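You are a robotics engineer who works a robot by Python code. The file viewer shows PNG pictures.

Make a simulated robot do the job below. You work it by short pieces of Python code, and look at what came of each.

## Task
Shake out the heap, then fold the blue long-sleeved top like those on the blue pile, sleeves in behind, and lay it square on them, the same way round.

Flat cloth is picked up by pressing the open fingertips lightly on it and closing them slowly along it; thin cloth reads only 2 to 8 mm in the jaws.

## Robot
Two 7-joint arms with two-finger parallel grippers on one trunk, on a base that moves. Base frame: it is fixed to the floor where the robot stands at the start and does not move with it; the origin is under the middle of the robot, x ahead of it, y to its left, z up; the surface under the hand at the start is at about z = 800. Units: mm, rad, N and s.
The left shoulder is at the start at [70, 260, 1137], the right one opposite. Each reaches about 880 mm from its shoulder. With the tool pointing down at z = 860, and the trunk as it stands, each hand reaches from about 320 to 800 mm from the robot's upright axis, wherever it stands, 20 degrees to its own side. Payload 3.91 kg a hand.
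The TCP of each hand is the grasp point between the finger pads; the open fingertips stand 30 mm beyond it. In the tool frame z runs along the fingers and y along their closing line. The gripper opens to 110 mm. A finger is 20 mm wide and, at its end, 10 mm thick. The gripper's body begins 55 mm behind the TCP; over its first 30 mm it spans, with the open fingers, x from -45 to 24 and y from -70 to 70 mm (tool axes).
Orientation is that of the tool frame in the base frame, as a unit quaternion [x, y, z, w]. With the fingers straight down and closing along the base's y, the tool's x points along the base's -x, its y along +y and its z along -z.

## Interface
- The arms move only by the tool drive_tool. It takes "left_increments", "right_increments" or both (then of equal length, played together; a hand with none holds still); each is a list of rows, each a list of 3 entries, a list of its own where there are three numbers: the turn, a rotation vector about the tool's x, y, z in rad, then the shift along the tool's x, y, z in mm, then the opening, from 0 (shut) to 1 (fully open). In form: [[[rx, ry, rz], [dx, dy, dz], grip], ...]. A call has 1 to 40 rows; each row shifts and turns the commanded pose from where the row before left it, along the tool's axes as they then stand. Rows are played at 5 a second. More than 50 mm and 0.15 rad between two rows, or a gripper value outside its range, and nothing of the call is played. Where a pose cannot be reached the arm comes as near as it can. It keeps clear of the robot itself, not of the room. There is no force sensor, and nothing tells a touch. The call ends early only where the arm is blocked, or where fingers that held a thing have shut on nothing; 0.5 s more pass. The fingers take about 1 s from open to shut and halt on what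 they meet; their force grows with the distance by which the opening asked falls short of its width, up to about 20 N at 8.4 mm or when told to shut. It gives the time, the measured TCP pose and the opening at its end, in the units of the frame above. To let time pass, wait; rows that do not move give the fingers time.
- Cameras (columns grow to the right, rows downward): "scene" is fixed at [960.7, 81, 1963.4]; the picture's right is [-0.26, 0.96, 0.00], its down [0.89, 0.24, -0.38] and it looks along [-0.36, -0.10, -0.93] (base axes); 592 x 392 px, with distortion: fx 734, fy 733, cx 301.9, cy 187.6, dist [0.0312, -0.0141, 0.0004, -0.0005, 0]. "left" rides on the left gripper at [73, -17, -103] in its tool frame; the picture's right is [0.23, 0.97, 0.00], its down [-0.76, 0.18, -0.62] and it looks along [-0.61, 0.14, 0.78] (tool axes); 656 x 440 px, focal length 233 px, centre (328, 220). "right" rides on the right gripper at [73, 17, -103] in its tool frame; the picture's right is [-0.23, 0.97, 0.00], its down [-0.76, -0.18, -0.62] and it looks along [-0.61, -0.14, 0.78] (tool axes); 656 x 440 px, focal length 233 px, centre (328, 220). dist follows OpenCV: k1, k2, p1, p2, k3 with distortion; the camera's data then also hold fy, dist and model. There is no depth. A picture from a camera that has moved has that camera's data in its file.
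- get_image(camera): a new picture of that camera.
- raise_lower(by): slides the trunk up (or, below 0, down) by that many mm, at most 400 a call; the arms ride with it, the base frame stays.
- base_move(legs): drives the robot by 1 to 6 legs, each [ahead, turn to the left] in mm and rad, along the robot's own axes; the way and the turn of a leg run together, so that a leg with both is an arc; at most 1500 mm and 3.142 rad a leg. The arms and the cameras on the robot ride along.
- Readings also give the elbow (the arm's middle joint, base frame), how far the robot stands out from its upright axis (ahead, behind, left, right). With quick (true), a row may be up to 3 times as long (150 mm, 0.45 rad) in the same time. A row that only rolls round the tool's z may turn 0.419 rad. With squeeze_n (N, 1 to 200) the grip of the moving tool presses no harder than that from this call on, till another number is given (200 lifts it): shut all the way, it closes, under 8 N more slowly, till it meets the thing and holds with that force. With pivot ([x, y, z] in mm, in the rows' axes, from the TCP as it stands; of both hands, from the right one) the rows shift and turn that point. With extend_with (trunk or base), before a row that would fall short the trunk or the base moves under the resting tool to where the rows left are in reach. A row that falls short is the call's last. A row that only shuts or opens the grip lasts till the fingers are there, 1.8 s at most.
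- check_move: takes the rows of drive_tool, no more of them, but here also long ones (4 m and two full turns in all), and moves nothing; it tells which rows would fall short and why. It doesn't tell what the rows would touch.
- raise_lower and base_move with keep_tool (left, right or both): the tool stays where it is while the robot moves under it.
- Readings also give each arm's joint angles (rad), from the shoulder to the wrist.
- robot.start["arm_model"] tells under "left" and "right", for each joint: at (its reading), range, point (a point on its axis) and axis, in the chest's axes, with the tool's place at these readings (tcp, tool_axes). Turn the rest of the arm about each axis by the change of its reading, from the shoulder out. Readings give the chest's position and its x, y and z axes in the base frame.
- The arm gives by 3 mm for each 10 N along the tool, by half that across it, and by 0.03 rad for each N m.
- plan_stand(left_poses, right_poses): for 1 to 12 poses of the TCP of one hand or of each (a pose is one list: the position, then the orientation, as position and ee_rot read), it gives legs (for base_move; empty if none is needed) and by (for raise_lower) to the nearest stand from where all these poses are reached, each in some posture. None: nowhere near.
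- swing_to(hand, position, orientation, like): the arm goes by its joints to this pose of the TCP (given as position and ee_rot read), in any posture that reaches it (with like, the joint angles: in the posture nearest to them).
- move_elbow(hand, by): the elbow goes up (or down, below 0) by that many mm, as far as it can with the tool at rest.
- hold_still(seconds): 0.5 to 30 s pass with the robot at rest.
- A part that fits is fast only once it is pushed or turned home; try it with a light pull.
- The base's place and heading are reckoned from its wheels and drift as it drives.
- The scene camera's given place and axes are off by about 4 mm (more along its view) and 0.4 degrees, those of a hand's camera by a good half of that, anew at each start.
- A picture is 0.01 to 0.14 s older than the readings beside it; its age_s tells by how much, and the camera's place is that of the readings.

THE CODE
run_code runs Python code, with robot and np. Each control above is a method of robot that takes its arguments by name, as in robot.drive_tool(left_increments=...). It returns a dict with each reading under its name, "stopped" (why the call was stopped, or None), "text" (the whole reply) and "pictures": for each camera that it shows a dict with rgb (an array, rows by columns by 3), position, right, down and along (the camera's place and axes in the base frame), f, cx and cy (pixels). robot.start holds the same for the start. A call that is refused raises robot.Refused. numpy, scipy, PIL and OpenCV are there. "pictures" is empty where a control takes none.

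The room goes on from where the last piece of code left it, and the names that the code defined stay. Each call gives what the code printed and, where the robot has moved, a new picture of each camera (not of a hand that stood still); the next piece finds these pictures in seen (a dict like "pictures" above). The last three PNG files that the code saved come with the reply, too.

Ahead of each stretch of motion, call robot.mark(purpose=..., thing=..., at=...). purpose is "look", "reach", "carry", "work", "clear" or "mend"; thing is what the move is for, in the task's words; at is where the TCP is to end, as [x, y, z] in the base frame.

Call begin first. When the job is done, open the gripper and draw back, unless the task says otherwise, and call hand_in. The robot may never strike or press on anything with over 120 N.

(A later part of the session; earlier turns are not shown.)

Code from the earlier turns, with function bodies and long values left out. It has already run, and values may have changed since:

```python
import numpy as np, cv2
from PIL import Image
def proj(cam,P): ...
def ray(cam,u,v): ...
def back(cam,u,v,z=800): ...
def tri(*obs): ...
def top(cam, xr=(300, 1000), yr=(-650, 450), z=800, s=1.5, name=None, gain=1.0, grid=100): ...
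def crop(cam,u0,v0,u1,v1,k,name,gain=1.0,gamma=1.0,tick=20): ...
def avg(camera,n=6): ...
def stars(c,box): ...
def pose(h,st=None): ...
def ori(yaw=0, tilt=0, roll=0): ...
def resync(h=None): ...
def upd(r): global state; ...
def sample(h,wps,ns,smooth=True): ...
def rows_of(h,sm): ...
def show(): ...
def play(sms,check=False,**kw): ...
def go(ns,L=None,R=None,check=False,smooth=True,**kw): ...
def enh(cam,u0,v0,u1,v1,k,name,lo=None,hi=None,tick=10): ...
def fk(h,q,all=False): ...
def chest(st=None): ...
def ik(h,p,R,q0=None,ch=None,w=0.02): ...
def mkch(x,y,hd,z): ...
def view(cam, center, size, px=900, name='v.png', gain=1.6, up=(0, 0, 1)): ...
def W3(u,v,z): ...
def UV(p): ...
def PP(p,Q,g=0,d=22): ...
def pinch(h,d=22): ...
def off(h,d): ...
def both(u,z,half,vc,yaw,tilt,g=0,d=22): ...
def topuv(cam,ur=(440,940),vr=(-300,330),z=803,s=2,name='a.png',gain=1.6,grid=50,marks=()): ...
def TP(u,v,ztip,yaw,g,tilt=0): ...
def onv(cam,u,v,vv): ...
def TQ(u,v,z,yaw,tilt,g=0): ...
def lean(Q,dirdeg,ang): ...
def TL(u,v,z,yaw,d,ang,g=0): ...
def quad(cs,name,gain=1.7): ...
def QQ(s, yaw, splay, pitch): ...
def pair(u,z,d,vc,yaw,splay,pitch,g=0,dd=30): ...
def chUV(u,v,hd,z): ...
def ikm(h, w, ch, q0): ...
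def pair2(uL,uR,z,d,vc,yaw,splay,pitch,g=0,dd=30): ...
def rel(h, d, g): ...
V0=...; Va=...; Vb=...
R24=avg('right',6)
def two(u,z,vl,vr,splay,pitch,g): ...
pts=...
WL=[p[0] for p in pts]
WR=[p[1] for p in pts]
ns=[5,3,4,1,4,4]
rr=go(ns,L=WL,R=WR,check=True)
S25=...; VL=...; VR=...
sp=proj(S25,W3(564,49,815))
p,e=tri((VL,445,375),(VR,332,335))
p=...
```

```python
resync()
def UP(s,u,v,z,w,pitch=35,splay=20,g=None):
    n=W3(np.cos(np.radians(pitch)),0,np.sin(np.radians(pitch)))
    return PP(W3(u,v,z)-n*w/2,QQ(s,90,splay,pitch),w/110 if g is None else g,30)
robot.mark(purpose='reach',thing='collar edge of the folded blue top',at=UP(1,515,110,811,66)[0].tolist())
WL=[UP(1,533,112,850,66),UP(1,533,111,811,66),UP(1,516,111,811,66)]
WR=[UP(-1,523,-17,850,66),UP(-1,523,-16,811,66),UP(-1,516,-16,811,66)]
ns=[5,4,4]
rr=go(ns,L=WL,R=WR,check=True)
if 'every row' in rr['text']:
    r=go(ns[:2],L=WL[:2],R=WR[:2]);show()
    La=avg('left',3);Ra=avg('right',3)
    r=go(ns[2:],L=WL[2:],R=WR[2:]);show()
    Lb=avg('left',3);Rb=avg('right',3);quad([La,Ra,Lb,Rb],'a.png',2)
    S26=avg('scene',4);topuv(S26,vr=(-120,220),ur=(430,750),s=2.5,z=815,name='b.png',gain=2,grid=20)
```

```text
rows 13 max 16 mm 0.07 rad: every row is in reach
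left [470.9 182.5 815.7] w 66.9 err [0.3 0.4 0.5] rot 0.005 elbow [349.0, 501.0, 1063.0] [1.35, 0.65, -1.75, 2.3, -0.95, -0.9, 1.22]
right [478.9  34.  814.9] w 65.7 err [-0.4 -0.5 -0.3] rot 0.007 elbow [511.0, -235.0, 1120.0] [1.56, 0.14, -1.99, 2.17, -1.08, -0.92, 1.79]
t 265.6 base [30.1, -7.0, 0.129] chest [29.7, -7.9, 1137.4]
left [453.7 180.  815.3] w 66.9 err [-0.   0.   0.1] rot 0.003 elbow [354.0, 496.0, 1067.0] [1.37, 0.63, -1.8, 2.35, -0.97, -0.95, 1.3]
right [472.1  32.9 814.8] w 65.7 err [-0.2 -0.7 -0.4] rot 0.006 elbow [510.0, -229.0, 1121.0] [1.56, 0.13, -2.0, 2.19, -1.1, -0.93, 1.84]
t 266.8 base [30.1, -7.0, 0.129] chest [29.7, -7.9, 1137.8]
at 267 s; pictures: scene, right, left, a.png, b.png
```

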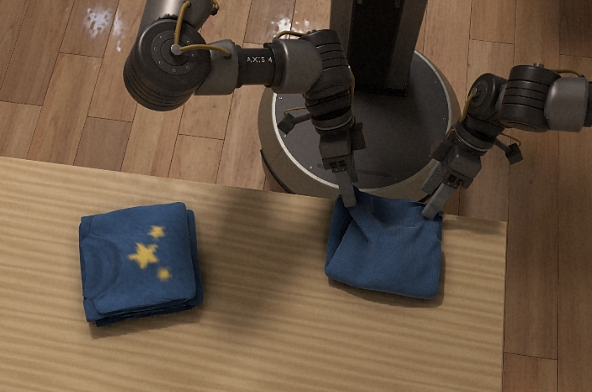

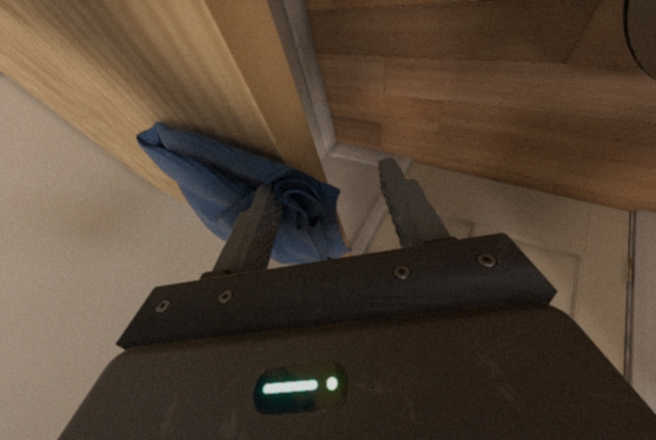

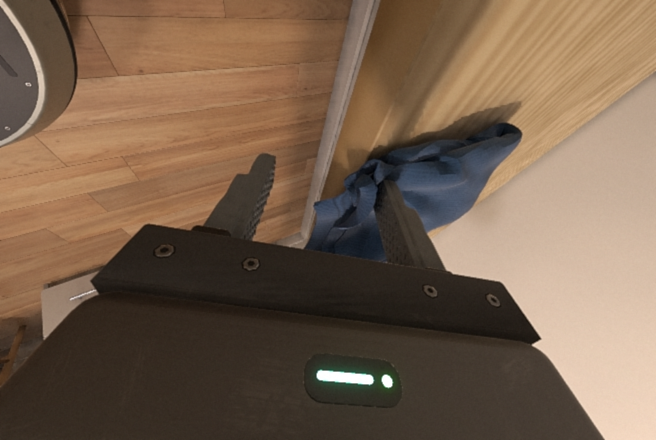

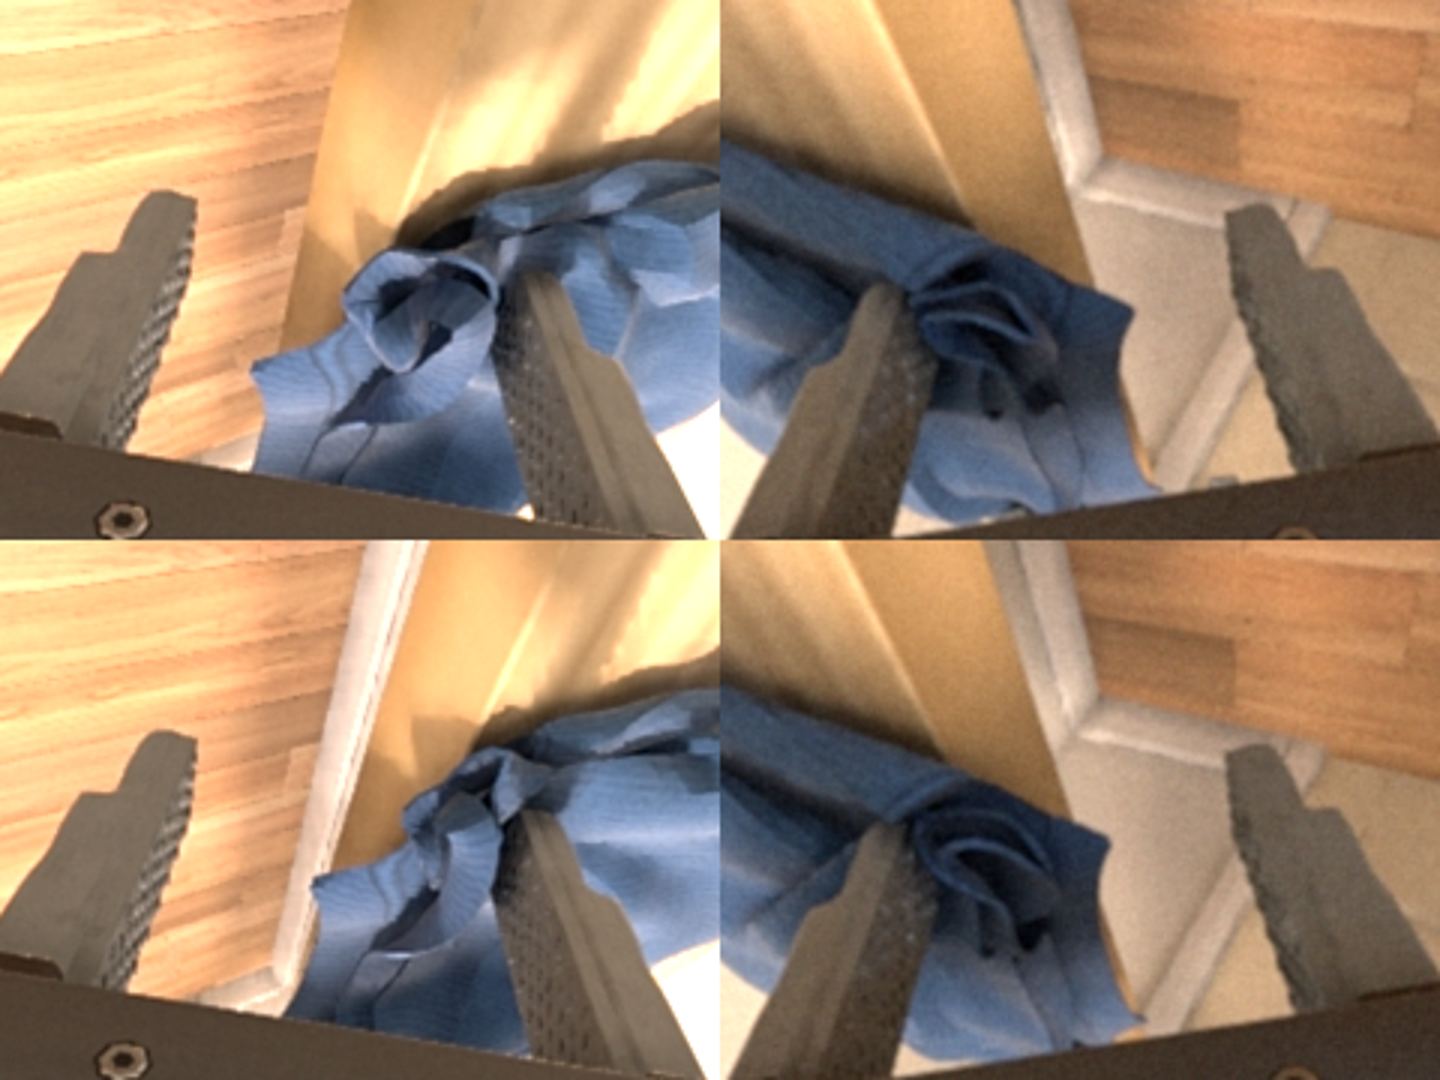

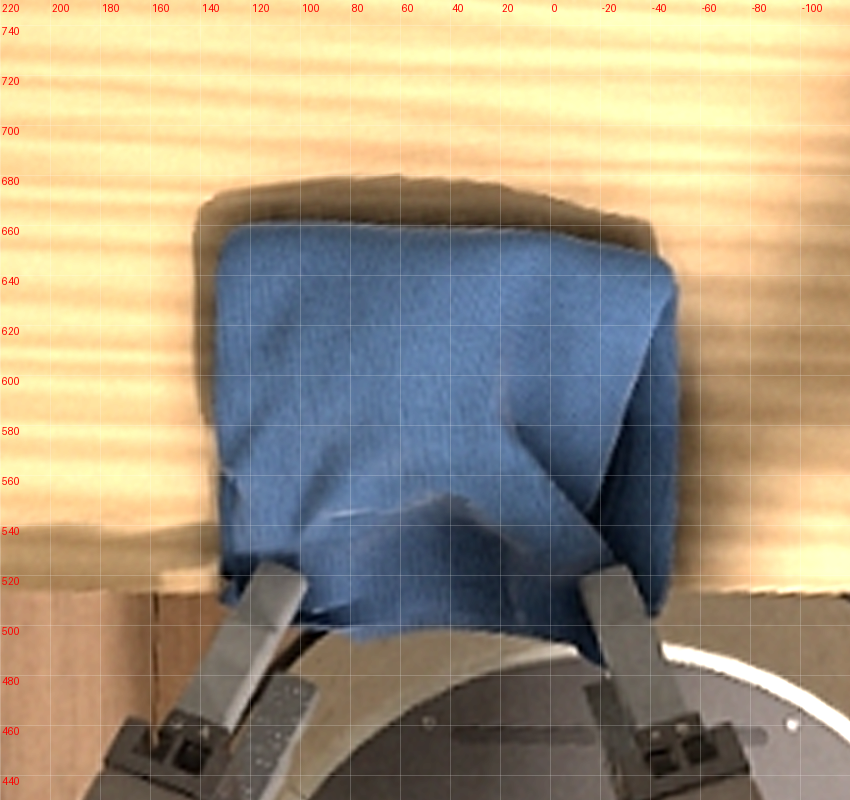

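```python
for c,ps in ((Lb,[(385,110),(372,145),(377,130)]),(Rb,[(268,120),(280,150)])):
    for p in ps: print(p,UV(back(c,*p,800)))
crop(Lb,290,60,450,260,5,'a.png',gain=1.7,tick=10);crop(Rb,220,60,380,260,5,'b.png',gain=2.2,tick=10)
def LO(s,u,v,z,w,pitch=48,splay=20,g=None):
    n=W3(np.cos(np.radians(pitch)),0,np.sin(np.radians(pitch)))
    return PP(W3(u,v,z)+n*w/2,QQ(s,90,splay,pitch),w/110 if g is None else g,30)
def seqF(s,v): return [UP(s,522,v,838,80,40),LO(s,503,v,772,92),LO(s,503,v,806,70),LO(s,511,v,811,45),LO(s,511,v,812,8)]
WL=seqF(1,104);WR=seqF(-1,-13);ns=[3,4,4,3,5]
rr=go(ns,L=WL,R=WR,check=True)
```

```text
(385, 110) [501.9 167.3 800. ]
(372, 145) [504.5 145.8 800. ]
(377, 130) [502.9 156.  800. ]
(268, 120) [505.7 -65.8 800. ]
(280, 150) [508.1 -45.8 800. ]
rows 19 max 14 mm 0.05 rad: every row is in reach
at 267 s; pictures: scene, a.png, b.png
```

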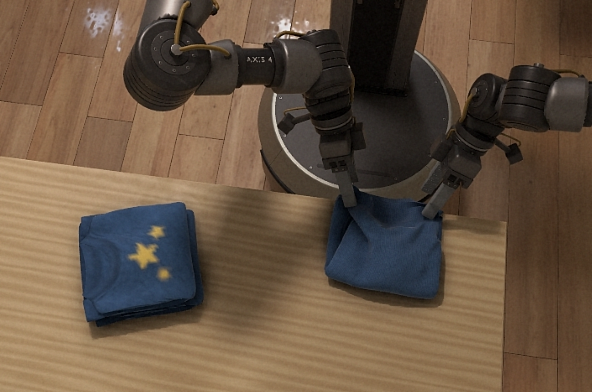

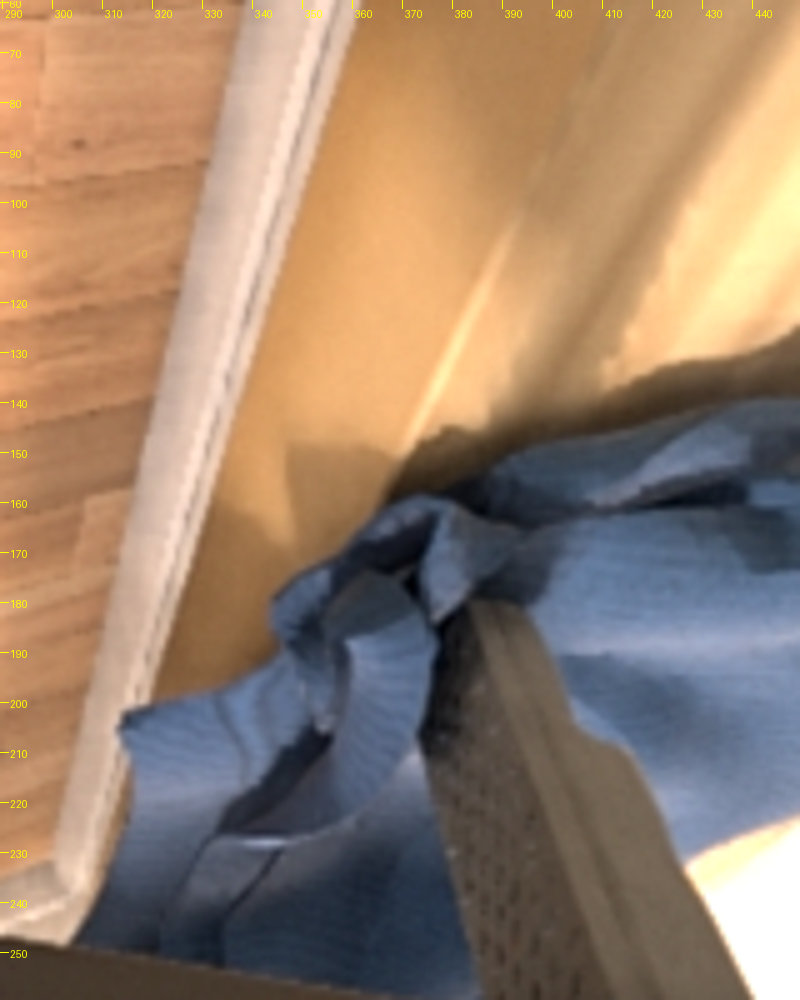

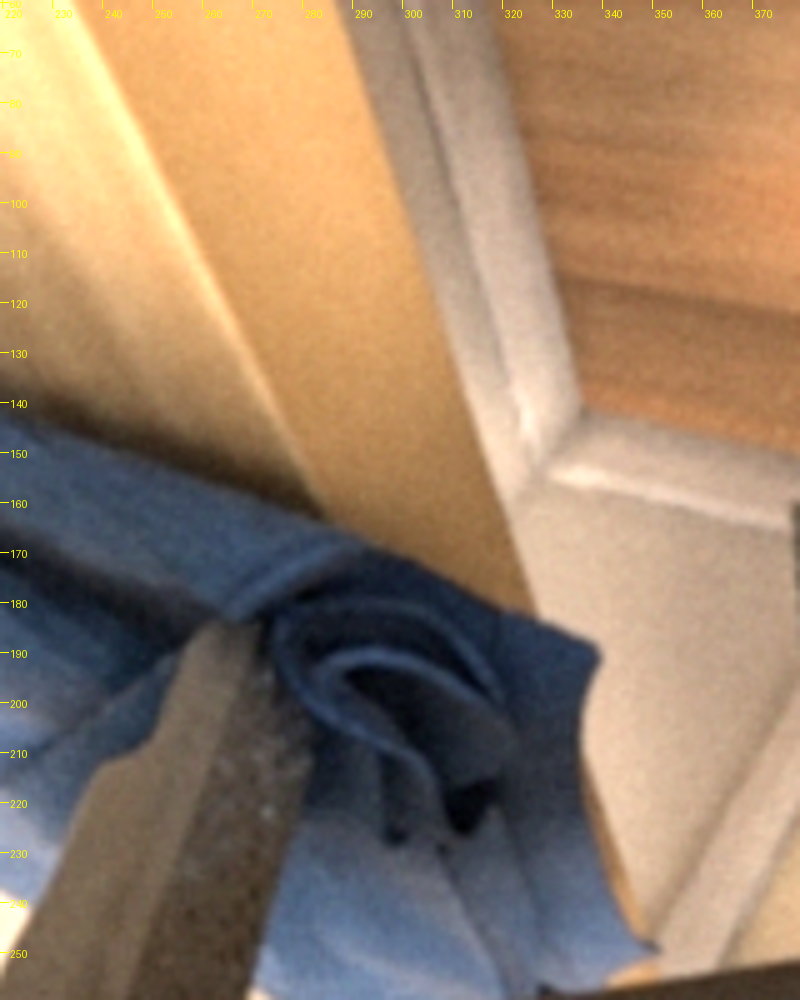

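```python
show()
from PIL import Image
for c in ('scene','left','right'):
    im=robot.get_image(camera=c)
    p=im['pictures'][c]
    Image.fromarray(p['rgb']).resize((p['rgb'].shape[1]*2,p['rgb'].shape[0]*2),Image.LANCZOS).save(f'/tmp/c_{c}.png')
```

```text
left [453.7 180.  815.3] w 66.9 err [-0.   0.   0.1] rot 0.003 elbow [354.0, 496.0, 1067.0] [1.37, 0.63, -1.8, 2.35, -0.97, -0.95, 1.3]
right [472.1  32.9 814.8] w 65.7 err [-0.2 -0.7 -0.4] rot 0.006 elbow [510.0, -229.0, 1121.0] [1.56, 0.13, -2.0, 2.19, -1.1, -0.93, 1.84]
t 266.8 base [30.1, -7.0, 0.129] chest [29.7, -7.9, 1137.8]
at 267 s; pictures: c_scene.png, c_left.png, c_right.png
```

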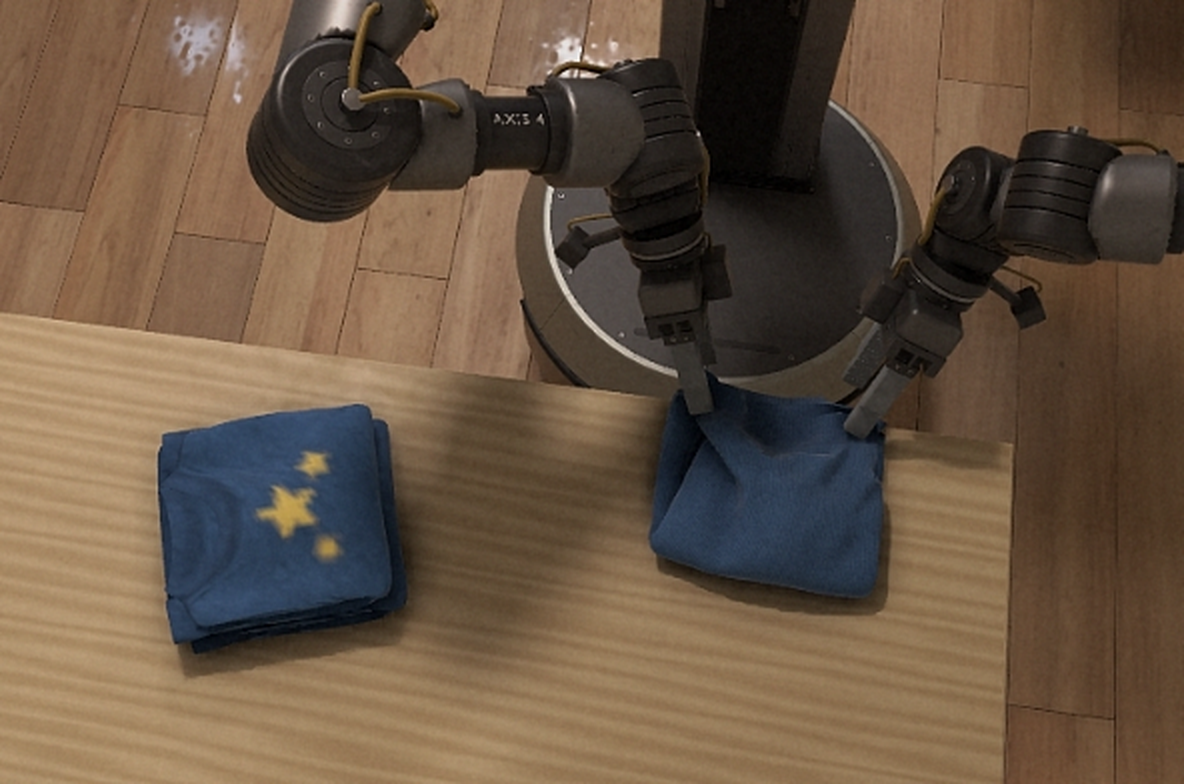

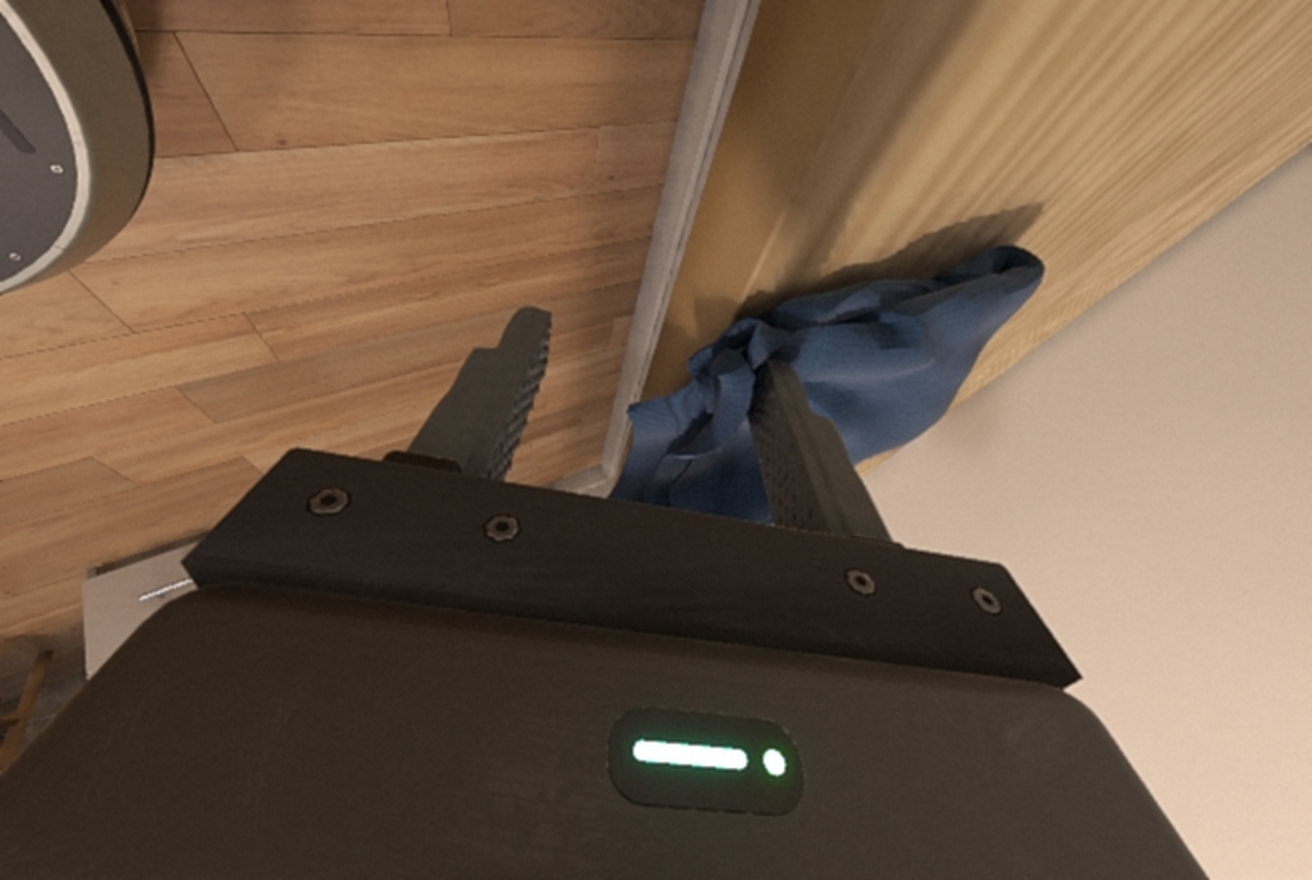

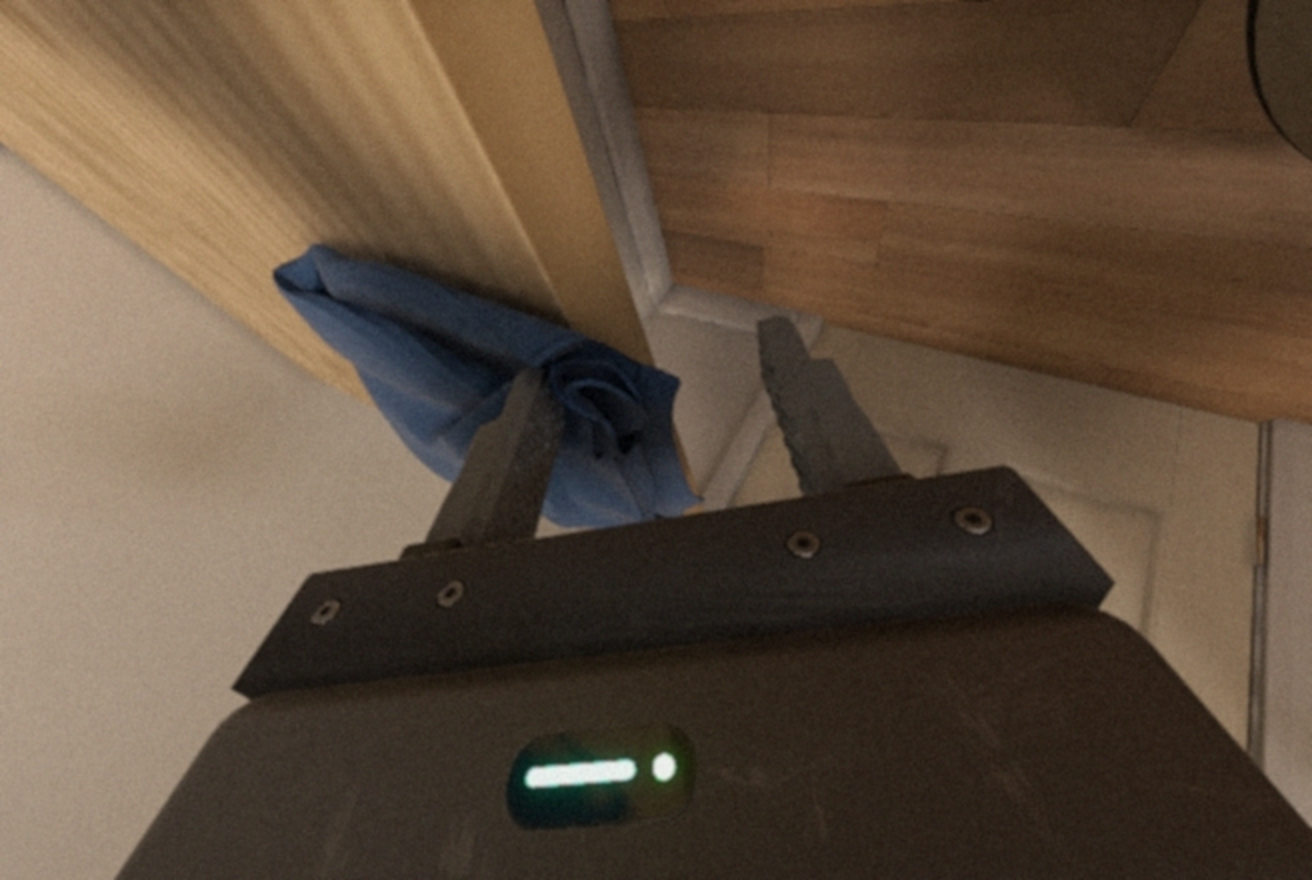

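```python
def seqF(s,v,u1,u2): return [UP(s,522,v,838,80,40),LO(s,u1,v,772,92),LO(s,u1,v,806,70),LO(s,u2,v,811,45),LO(s,u2,v,812,8)]
WL=seqF(1,104,499.5,509);WR=seqF(-1,-13,502.5,511)
r=go([3,4,4],L=WL[:3],R=WR[:3],check=True); print(r['text'][:300])
robot.mark(purpose='reach',thing='folded blue top, collar edge',at=[float(x) for x in WL[4][0]])
r=go([3,4,4],L=WL[:3],R=WR[:3]); print(r['stopped']); show()
for c in ('left','right'):
    p=avg(c,3); view(p,W3(505,104 if c=='left' else -13,808),170,800,f'/tmp/v_{c}.png',1.7)
```

```text
rows 11 max 14 mm 0.05 rad: every row is in reach
every row is in reach
None
left [483.6 176.5 850.8] w 70.3 err [ 0.1 -0.2 -0.1] rot 0.002 elbow [347.0, 499.0, 1053.0] [1.32, 0.64, -1.7, 2.36, -0.92, -1.14, 1.12]
right [503.6  39.9 850.2] w 69.9 err [-0.3 -0.8 -0.7] rot 0.002 elbow [508.0, -202.0, 1143.0] [1.62, 0.05, -2.04, 2.19, -1.25, -1.11, 1.99]
t 269.7 base [30.1, -7.0, 0.129] chest [29.8, -8.0, 1138.0]
at 270 s; pictures: scene, right, left, v_left.png, v_right.png
```

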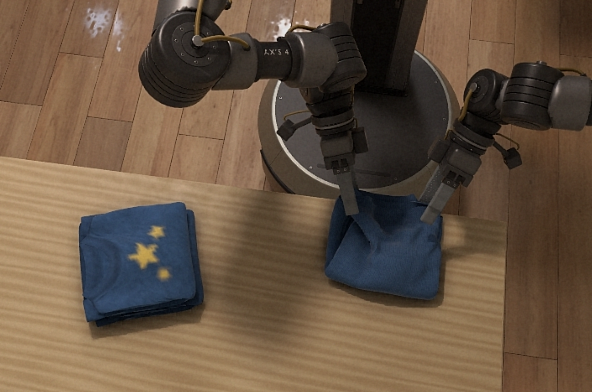

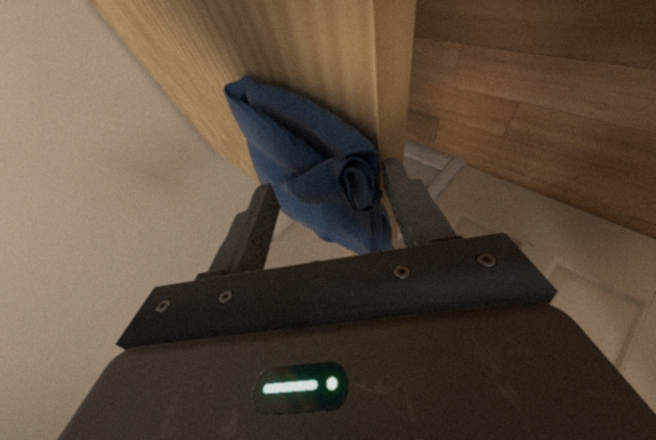

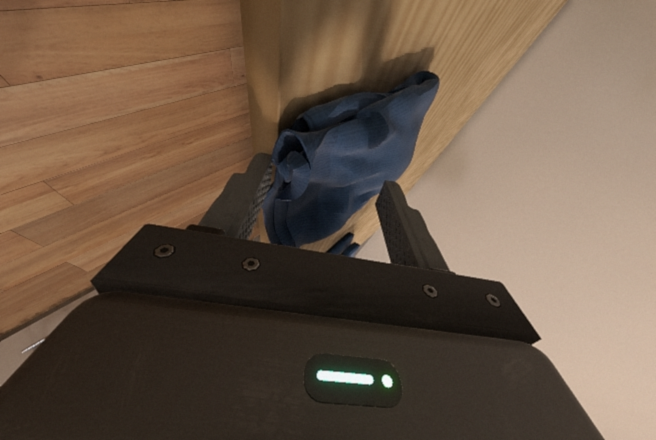

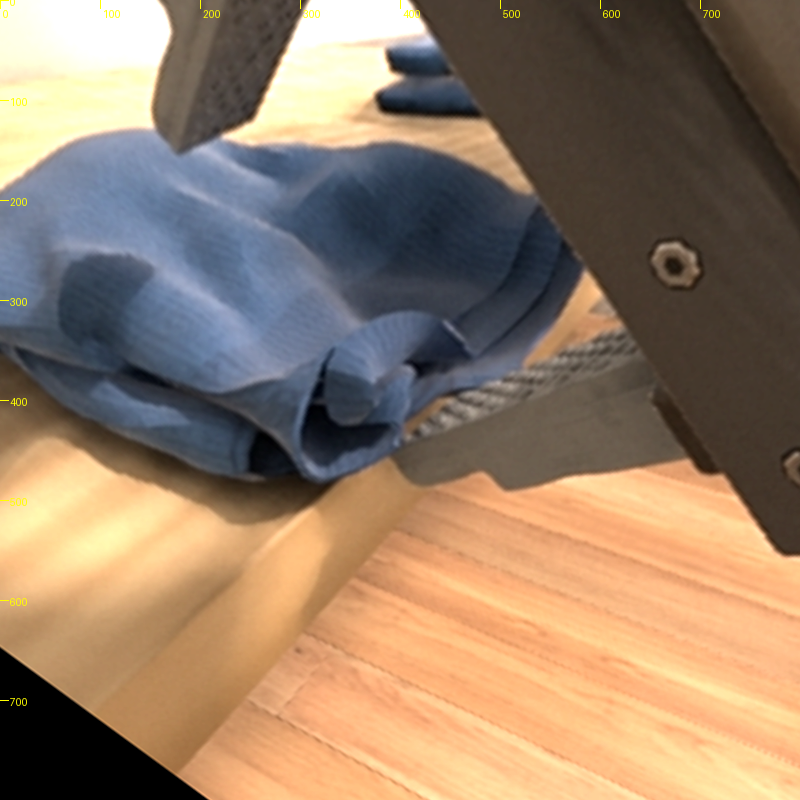

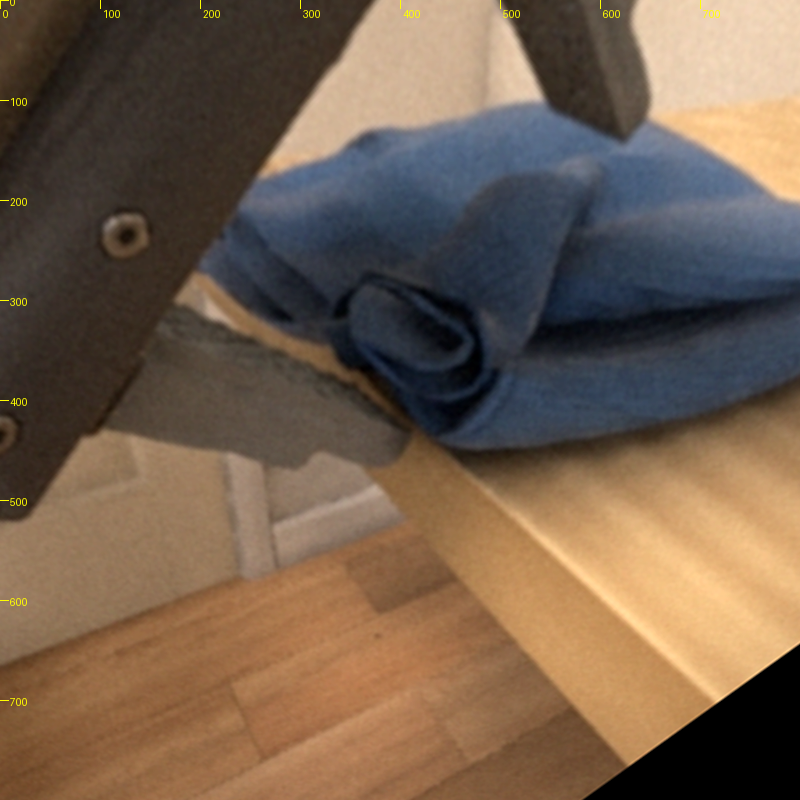

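```python
for c in ('left','right'):
    p=avg(c,6); view(p,W3(500,104 if c=='left' else -13,815),90,900,f'/tmp/v_{c}.png',2.2)
p=avg('scene',6); topuv(p,(440,720),(-110,200),815,3,'/tmp/t.png',1.9,20)
```

```text
at 270 s; pictures: v_left.png, v_right.png, t.png
```

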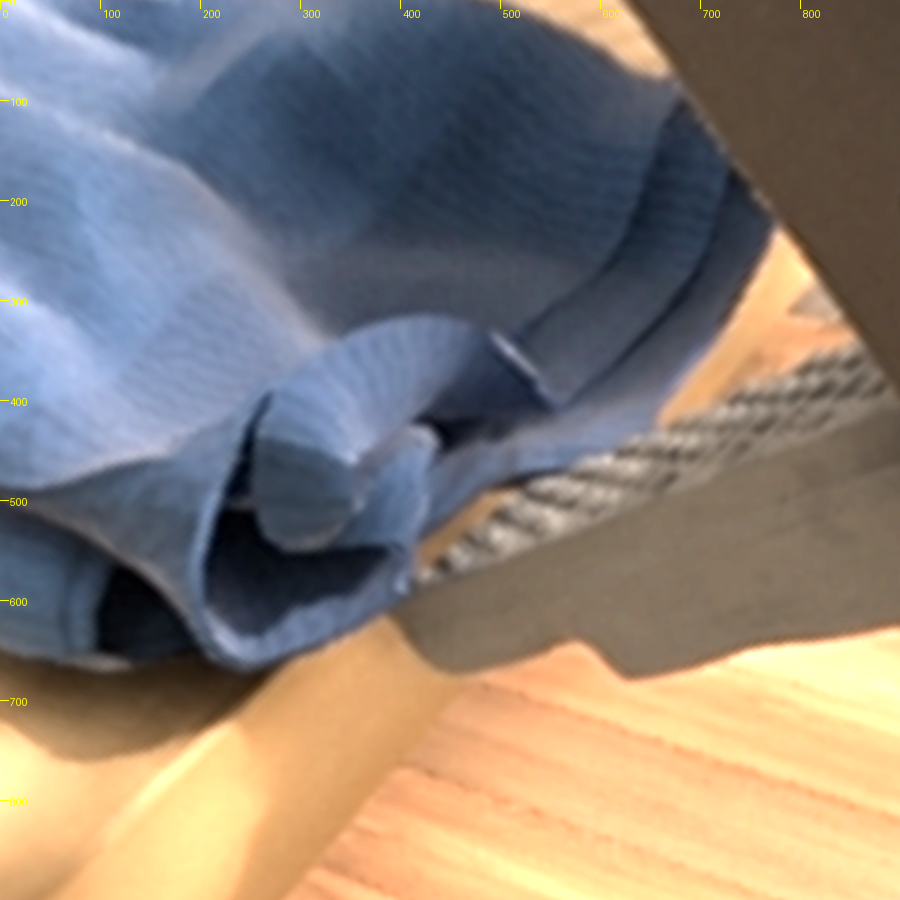

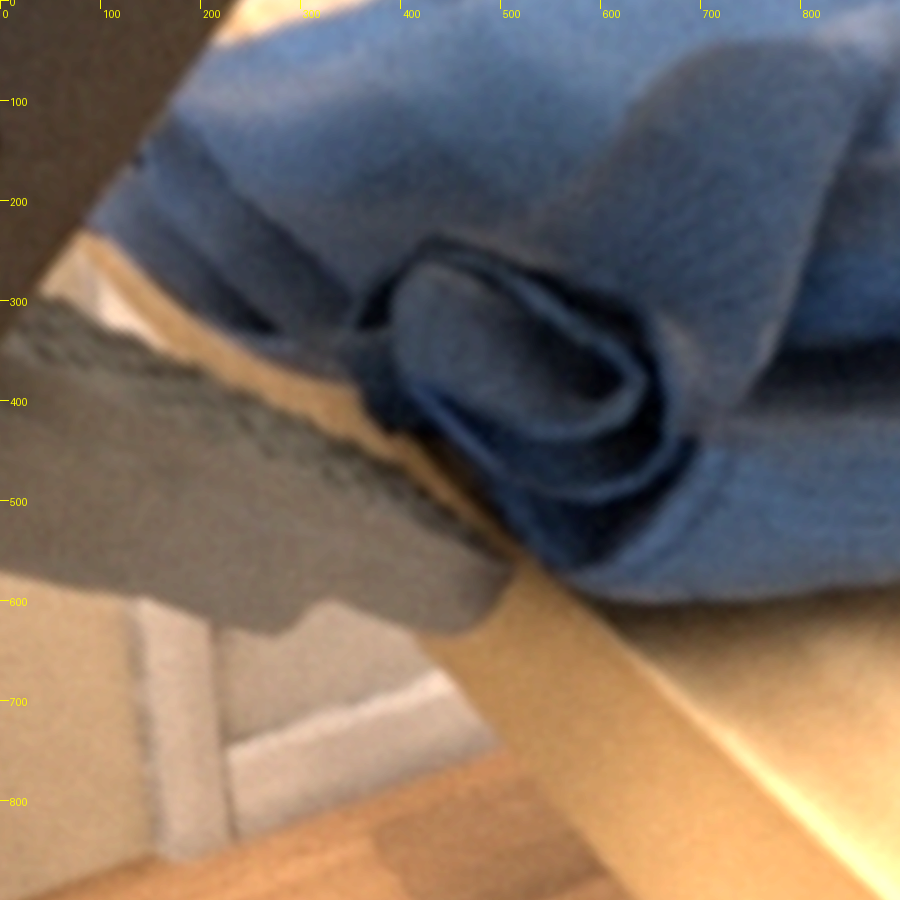

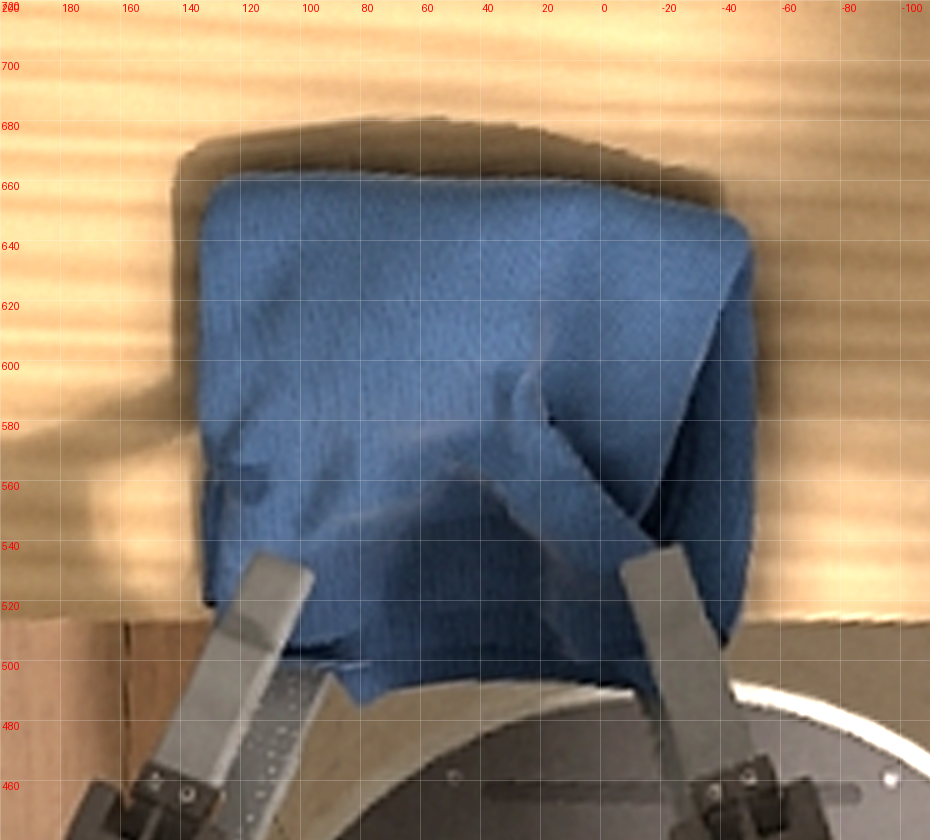

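```python
sc=avg('scene',10)
cl=avg('left',6); cr=avg('right',6)
vl=view(cl,W3(500,104,815),90,900,None,2.2); vr_=view(cr,W3(500,-13,815),90,900,None,2.2)
print(UV(cl['position']),UV(cr['position']))
def tips(h):
    p,Q=pose(h)[:2]
    return p,Q
crop(sc,330,175,460,240,9,'/tmp/s.png')
```

```text
[437.8 218.8 886.4] [ 439.7 -126.4  885.7]
at 270 s; pictures: s.png
```

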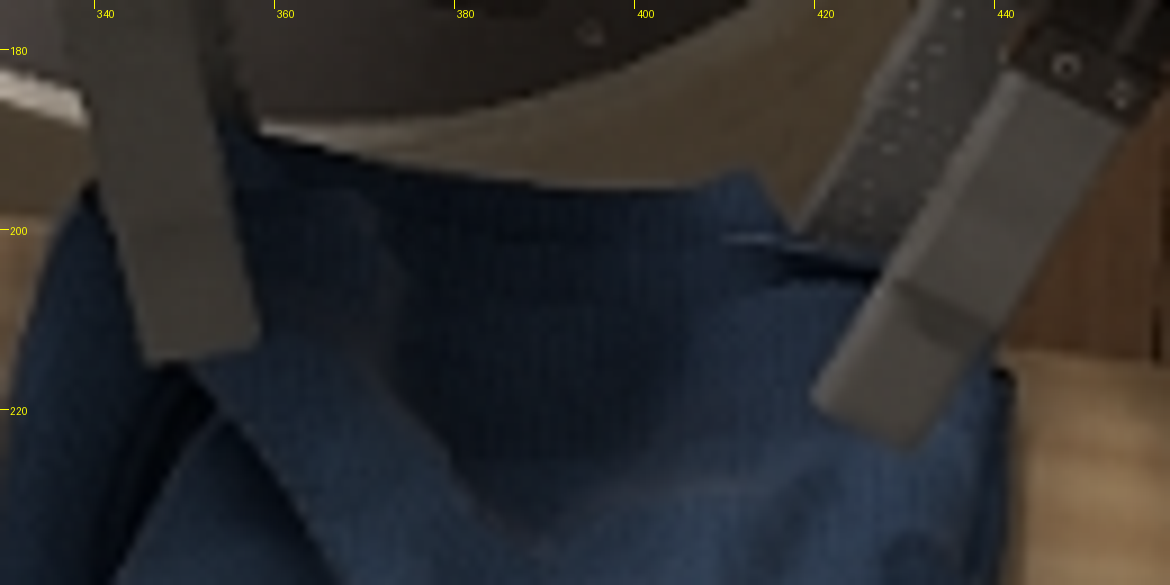

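```python
WL2=[LO(1,500,102,781,86),LO(1,506.5,92,781,86),LO(1,506.5,92,807,66)]
r=go([3,2,4],L=WL2,check=True); print(r['text'][:200])
robot.mark(purpose='reach',thing='folded blue top, left collar corner',at=[float(x) for x in WL2[-1][0]])
r=go([3,2,4],L=WL2); print(r['stopped']); show()
cl=avg('left',5); view(cl,W3(503,94,815),100,900,'/tmp/v_left.png',2.0)
sc=avg('scene',8); crop(sc,330,175,460,240,9,'/tmp/s.png',2.0)
```

```text
rows 9 max 9 mm 0.00 rad: every row is in reach
every row is in reach
None
left [491.4 165.7 850.3] w 65.7 err [ 0.7  0.2 -0.1] rot 0.002 elbow [358.0, 486.0, 1050.0] [1.31, 0.6, -1.68, 2.33, -0.98, -1.14, 1.18]
right [503.8  40.2 850.2] w 69.9 err [-0.1 -0.5 -0.7] rot 0.002 elbow [508.0, -202.0, 1143.0] [1.62, 0.05, -2.04, 2.19, -1.25, -1.11, 1.99]
t 272.2 base [30.2, -7.0, 0.129] chest [29.7, -7.8, 1138.1]
at 272 s; pictures: scene, left, v_left.png, s.png
```

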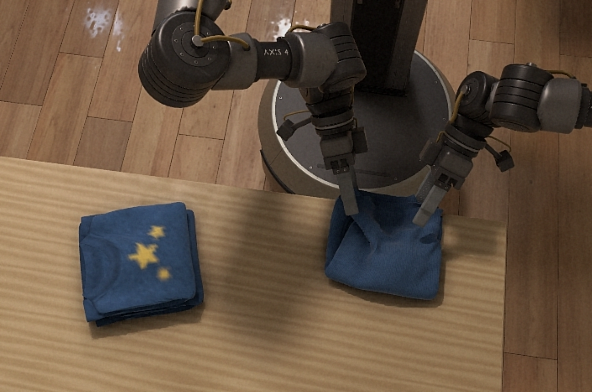

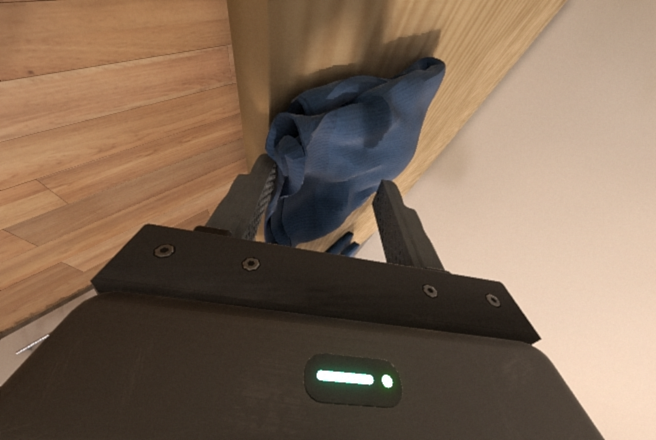

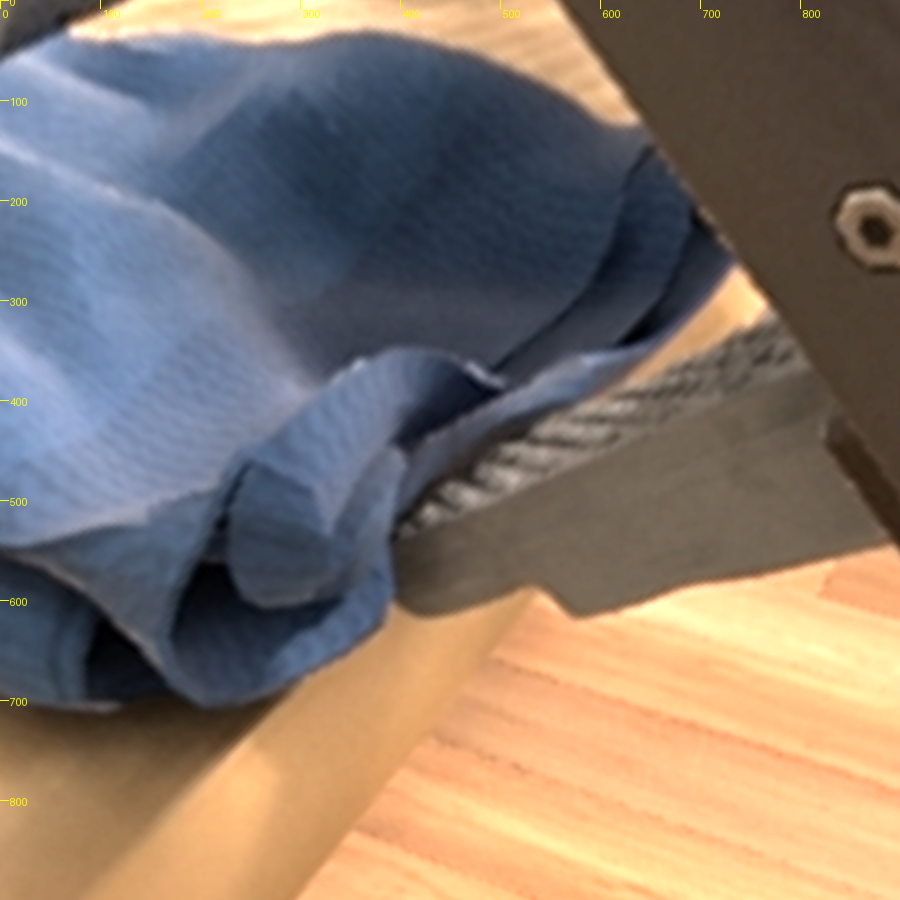

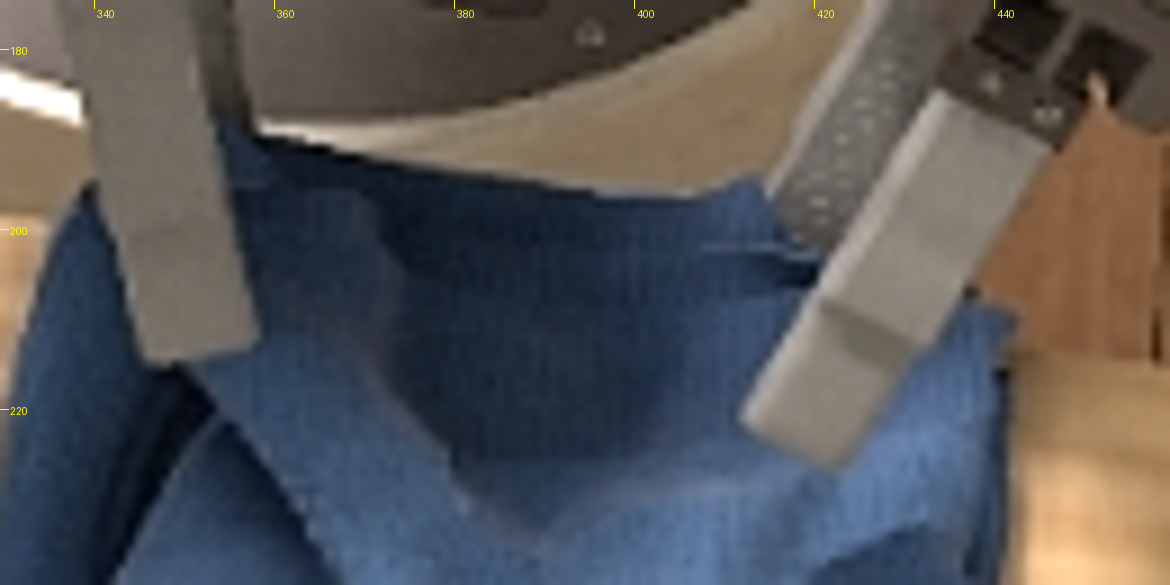

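```python
def seqG(s,v,u2): 
    a=LO(s,u2,v,812.5,8)
    return [LO(s,u2-2,v,812,52),LO(s,u2,v,812,28),a,(a[0],a[1],0)]
WL3=seqG(1,91,515);WR3=seqG(-1,-12,513)
r=go([3,3,3,2],L=WL3,R=WR3,check=True); print(r['text'][:200])
robot.mark(purpose='reach',thing='folded blue top, both collar corners',at=[float(x) for x in WL3[-1][0]])
r=go([3,3,3,2],L=WL3,R=WR3); print(r['stopped']); show()
cl=avg('left',5); view(cl,W3(515,91,815),110,900,'/tmp/v_left.png',2.0)
cr=avg('right',5); view(cr,W3(515,-12,815),110,900,'/tmp/v_right.png',2.2)
sc=avg('scene',8); crop(sc,315,165,460,310,6,'/tmp/s.png',2.0)
```

```text
rows 11 max 4 mm 0.00 rad: every row is in reach
every row is in reach
None
left [479.8 162.8 834.5] w 4.6 err [-0.2 -0.3  0.2] rot 0.005 elbow [346.0, 490.0, 1025.0] [1.23, 0.61, -1.66, 2.34, -0.91, -1.19, 1.06]
right [493.2  40.2 834. ] w 6.1 err [-0.4 -0.2 -0.3] rot 0.003 elbow [504.0, -178.0, 1140.0] [1.62, -0.01, -2.11, 2.19, -1.27, -1.14, 2.1]
t 280.6 base [30.1, -7.0, 0.129] chest [29.7, -7.8, 1136.8]
at 281 s; pictures: scene, right, left, v_left.png, v_right.png, s.png
```

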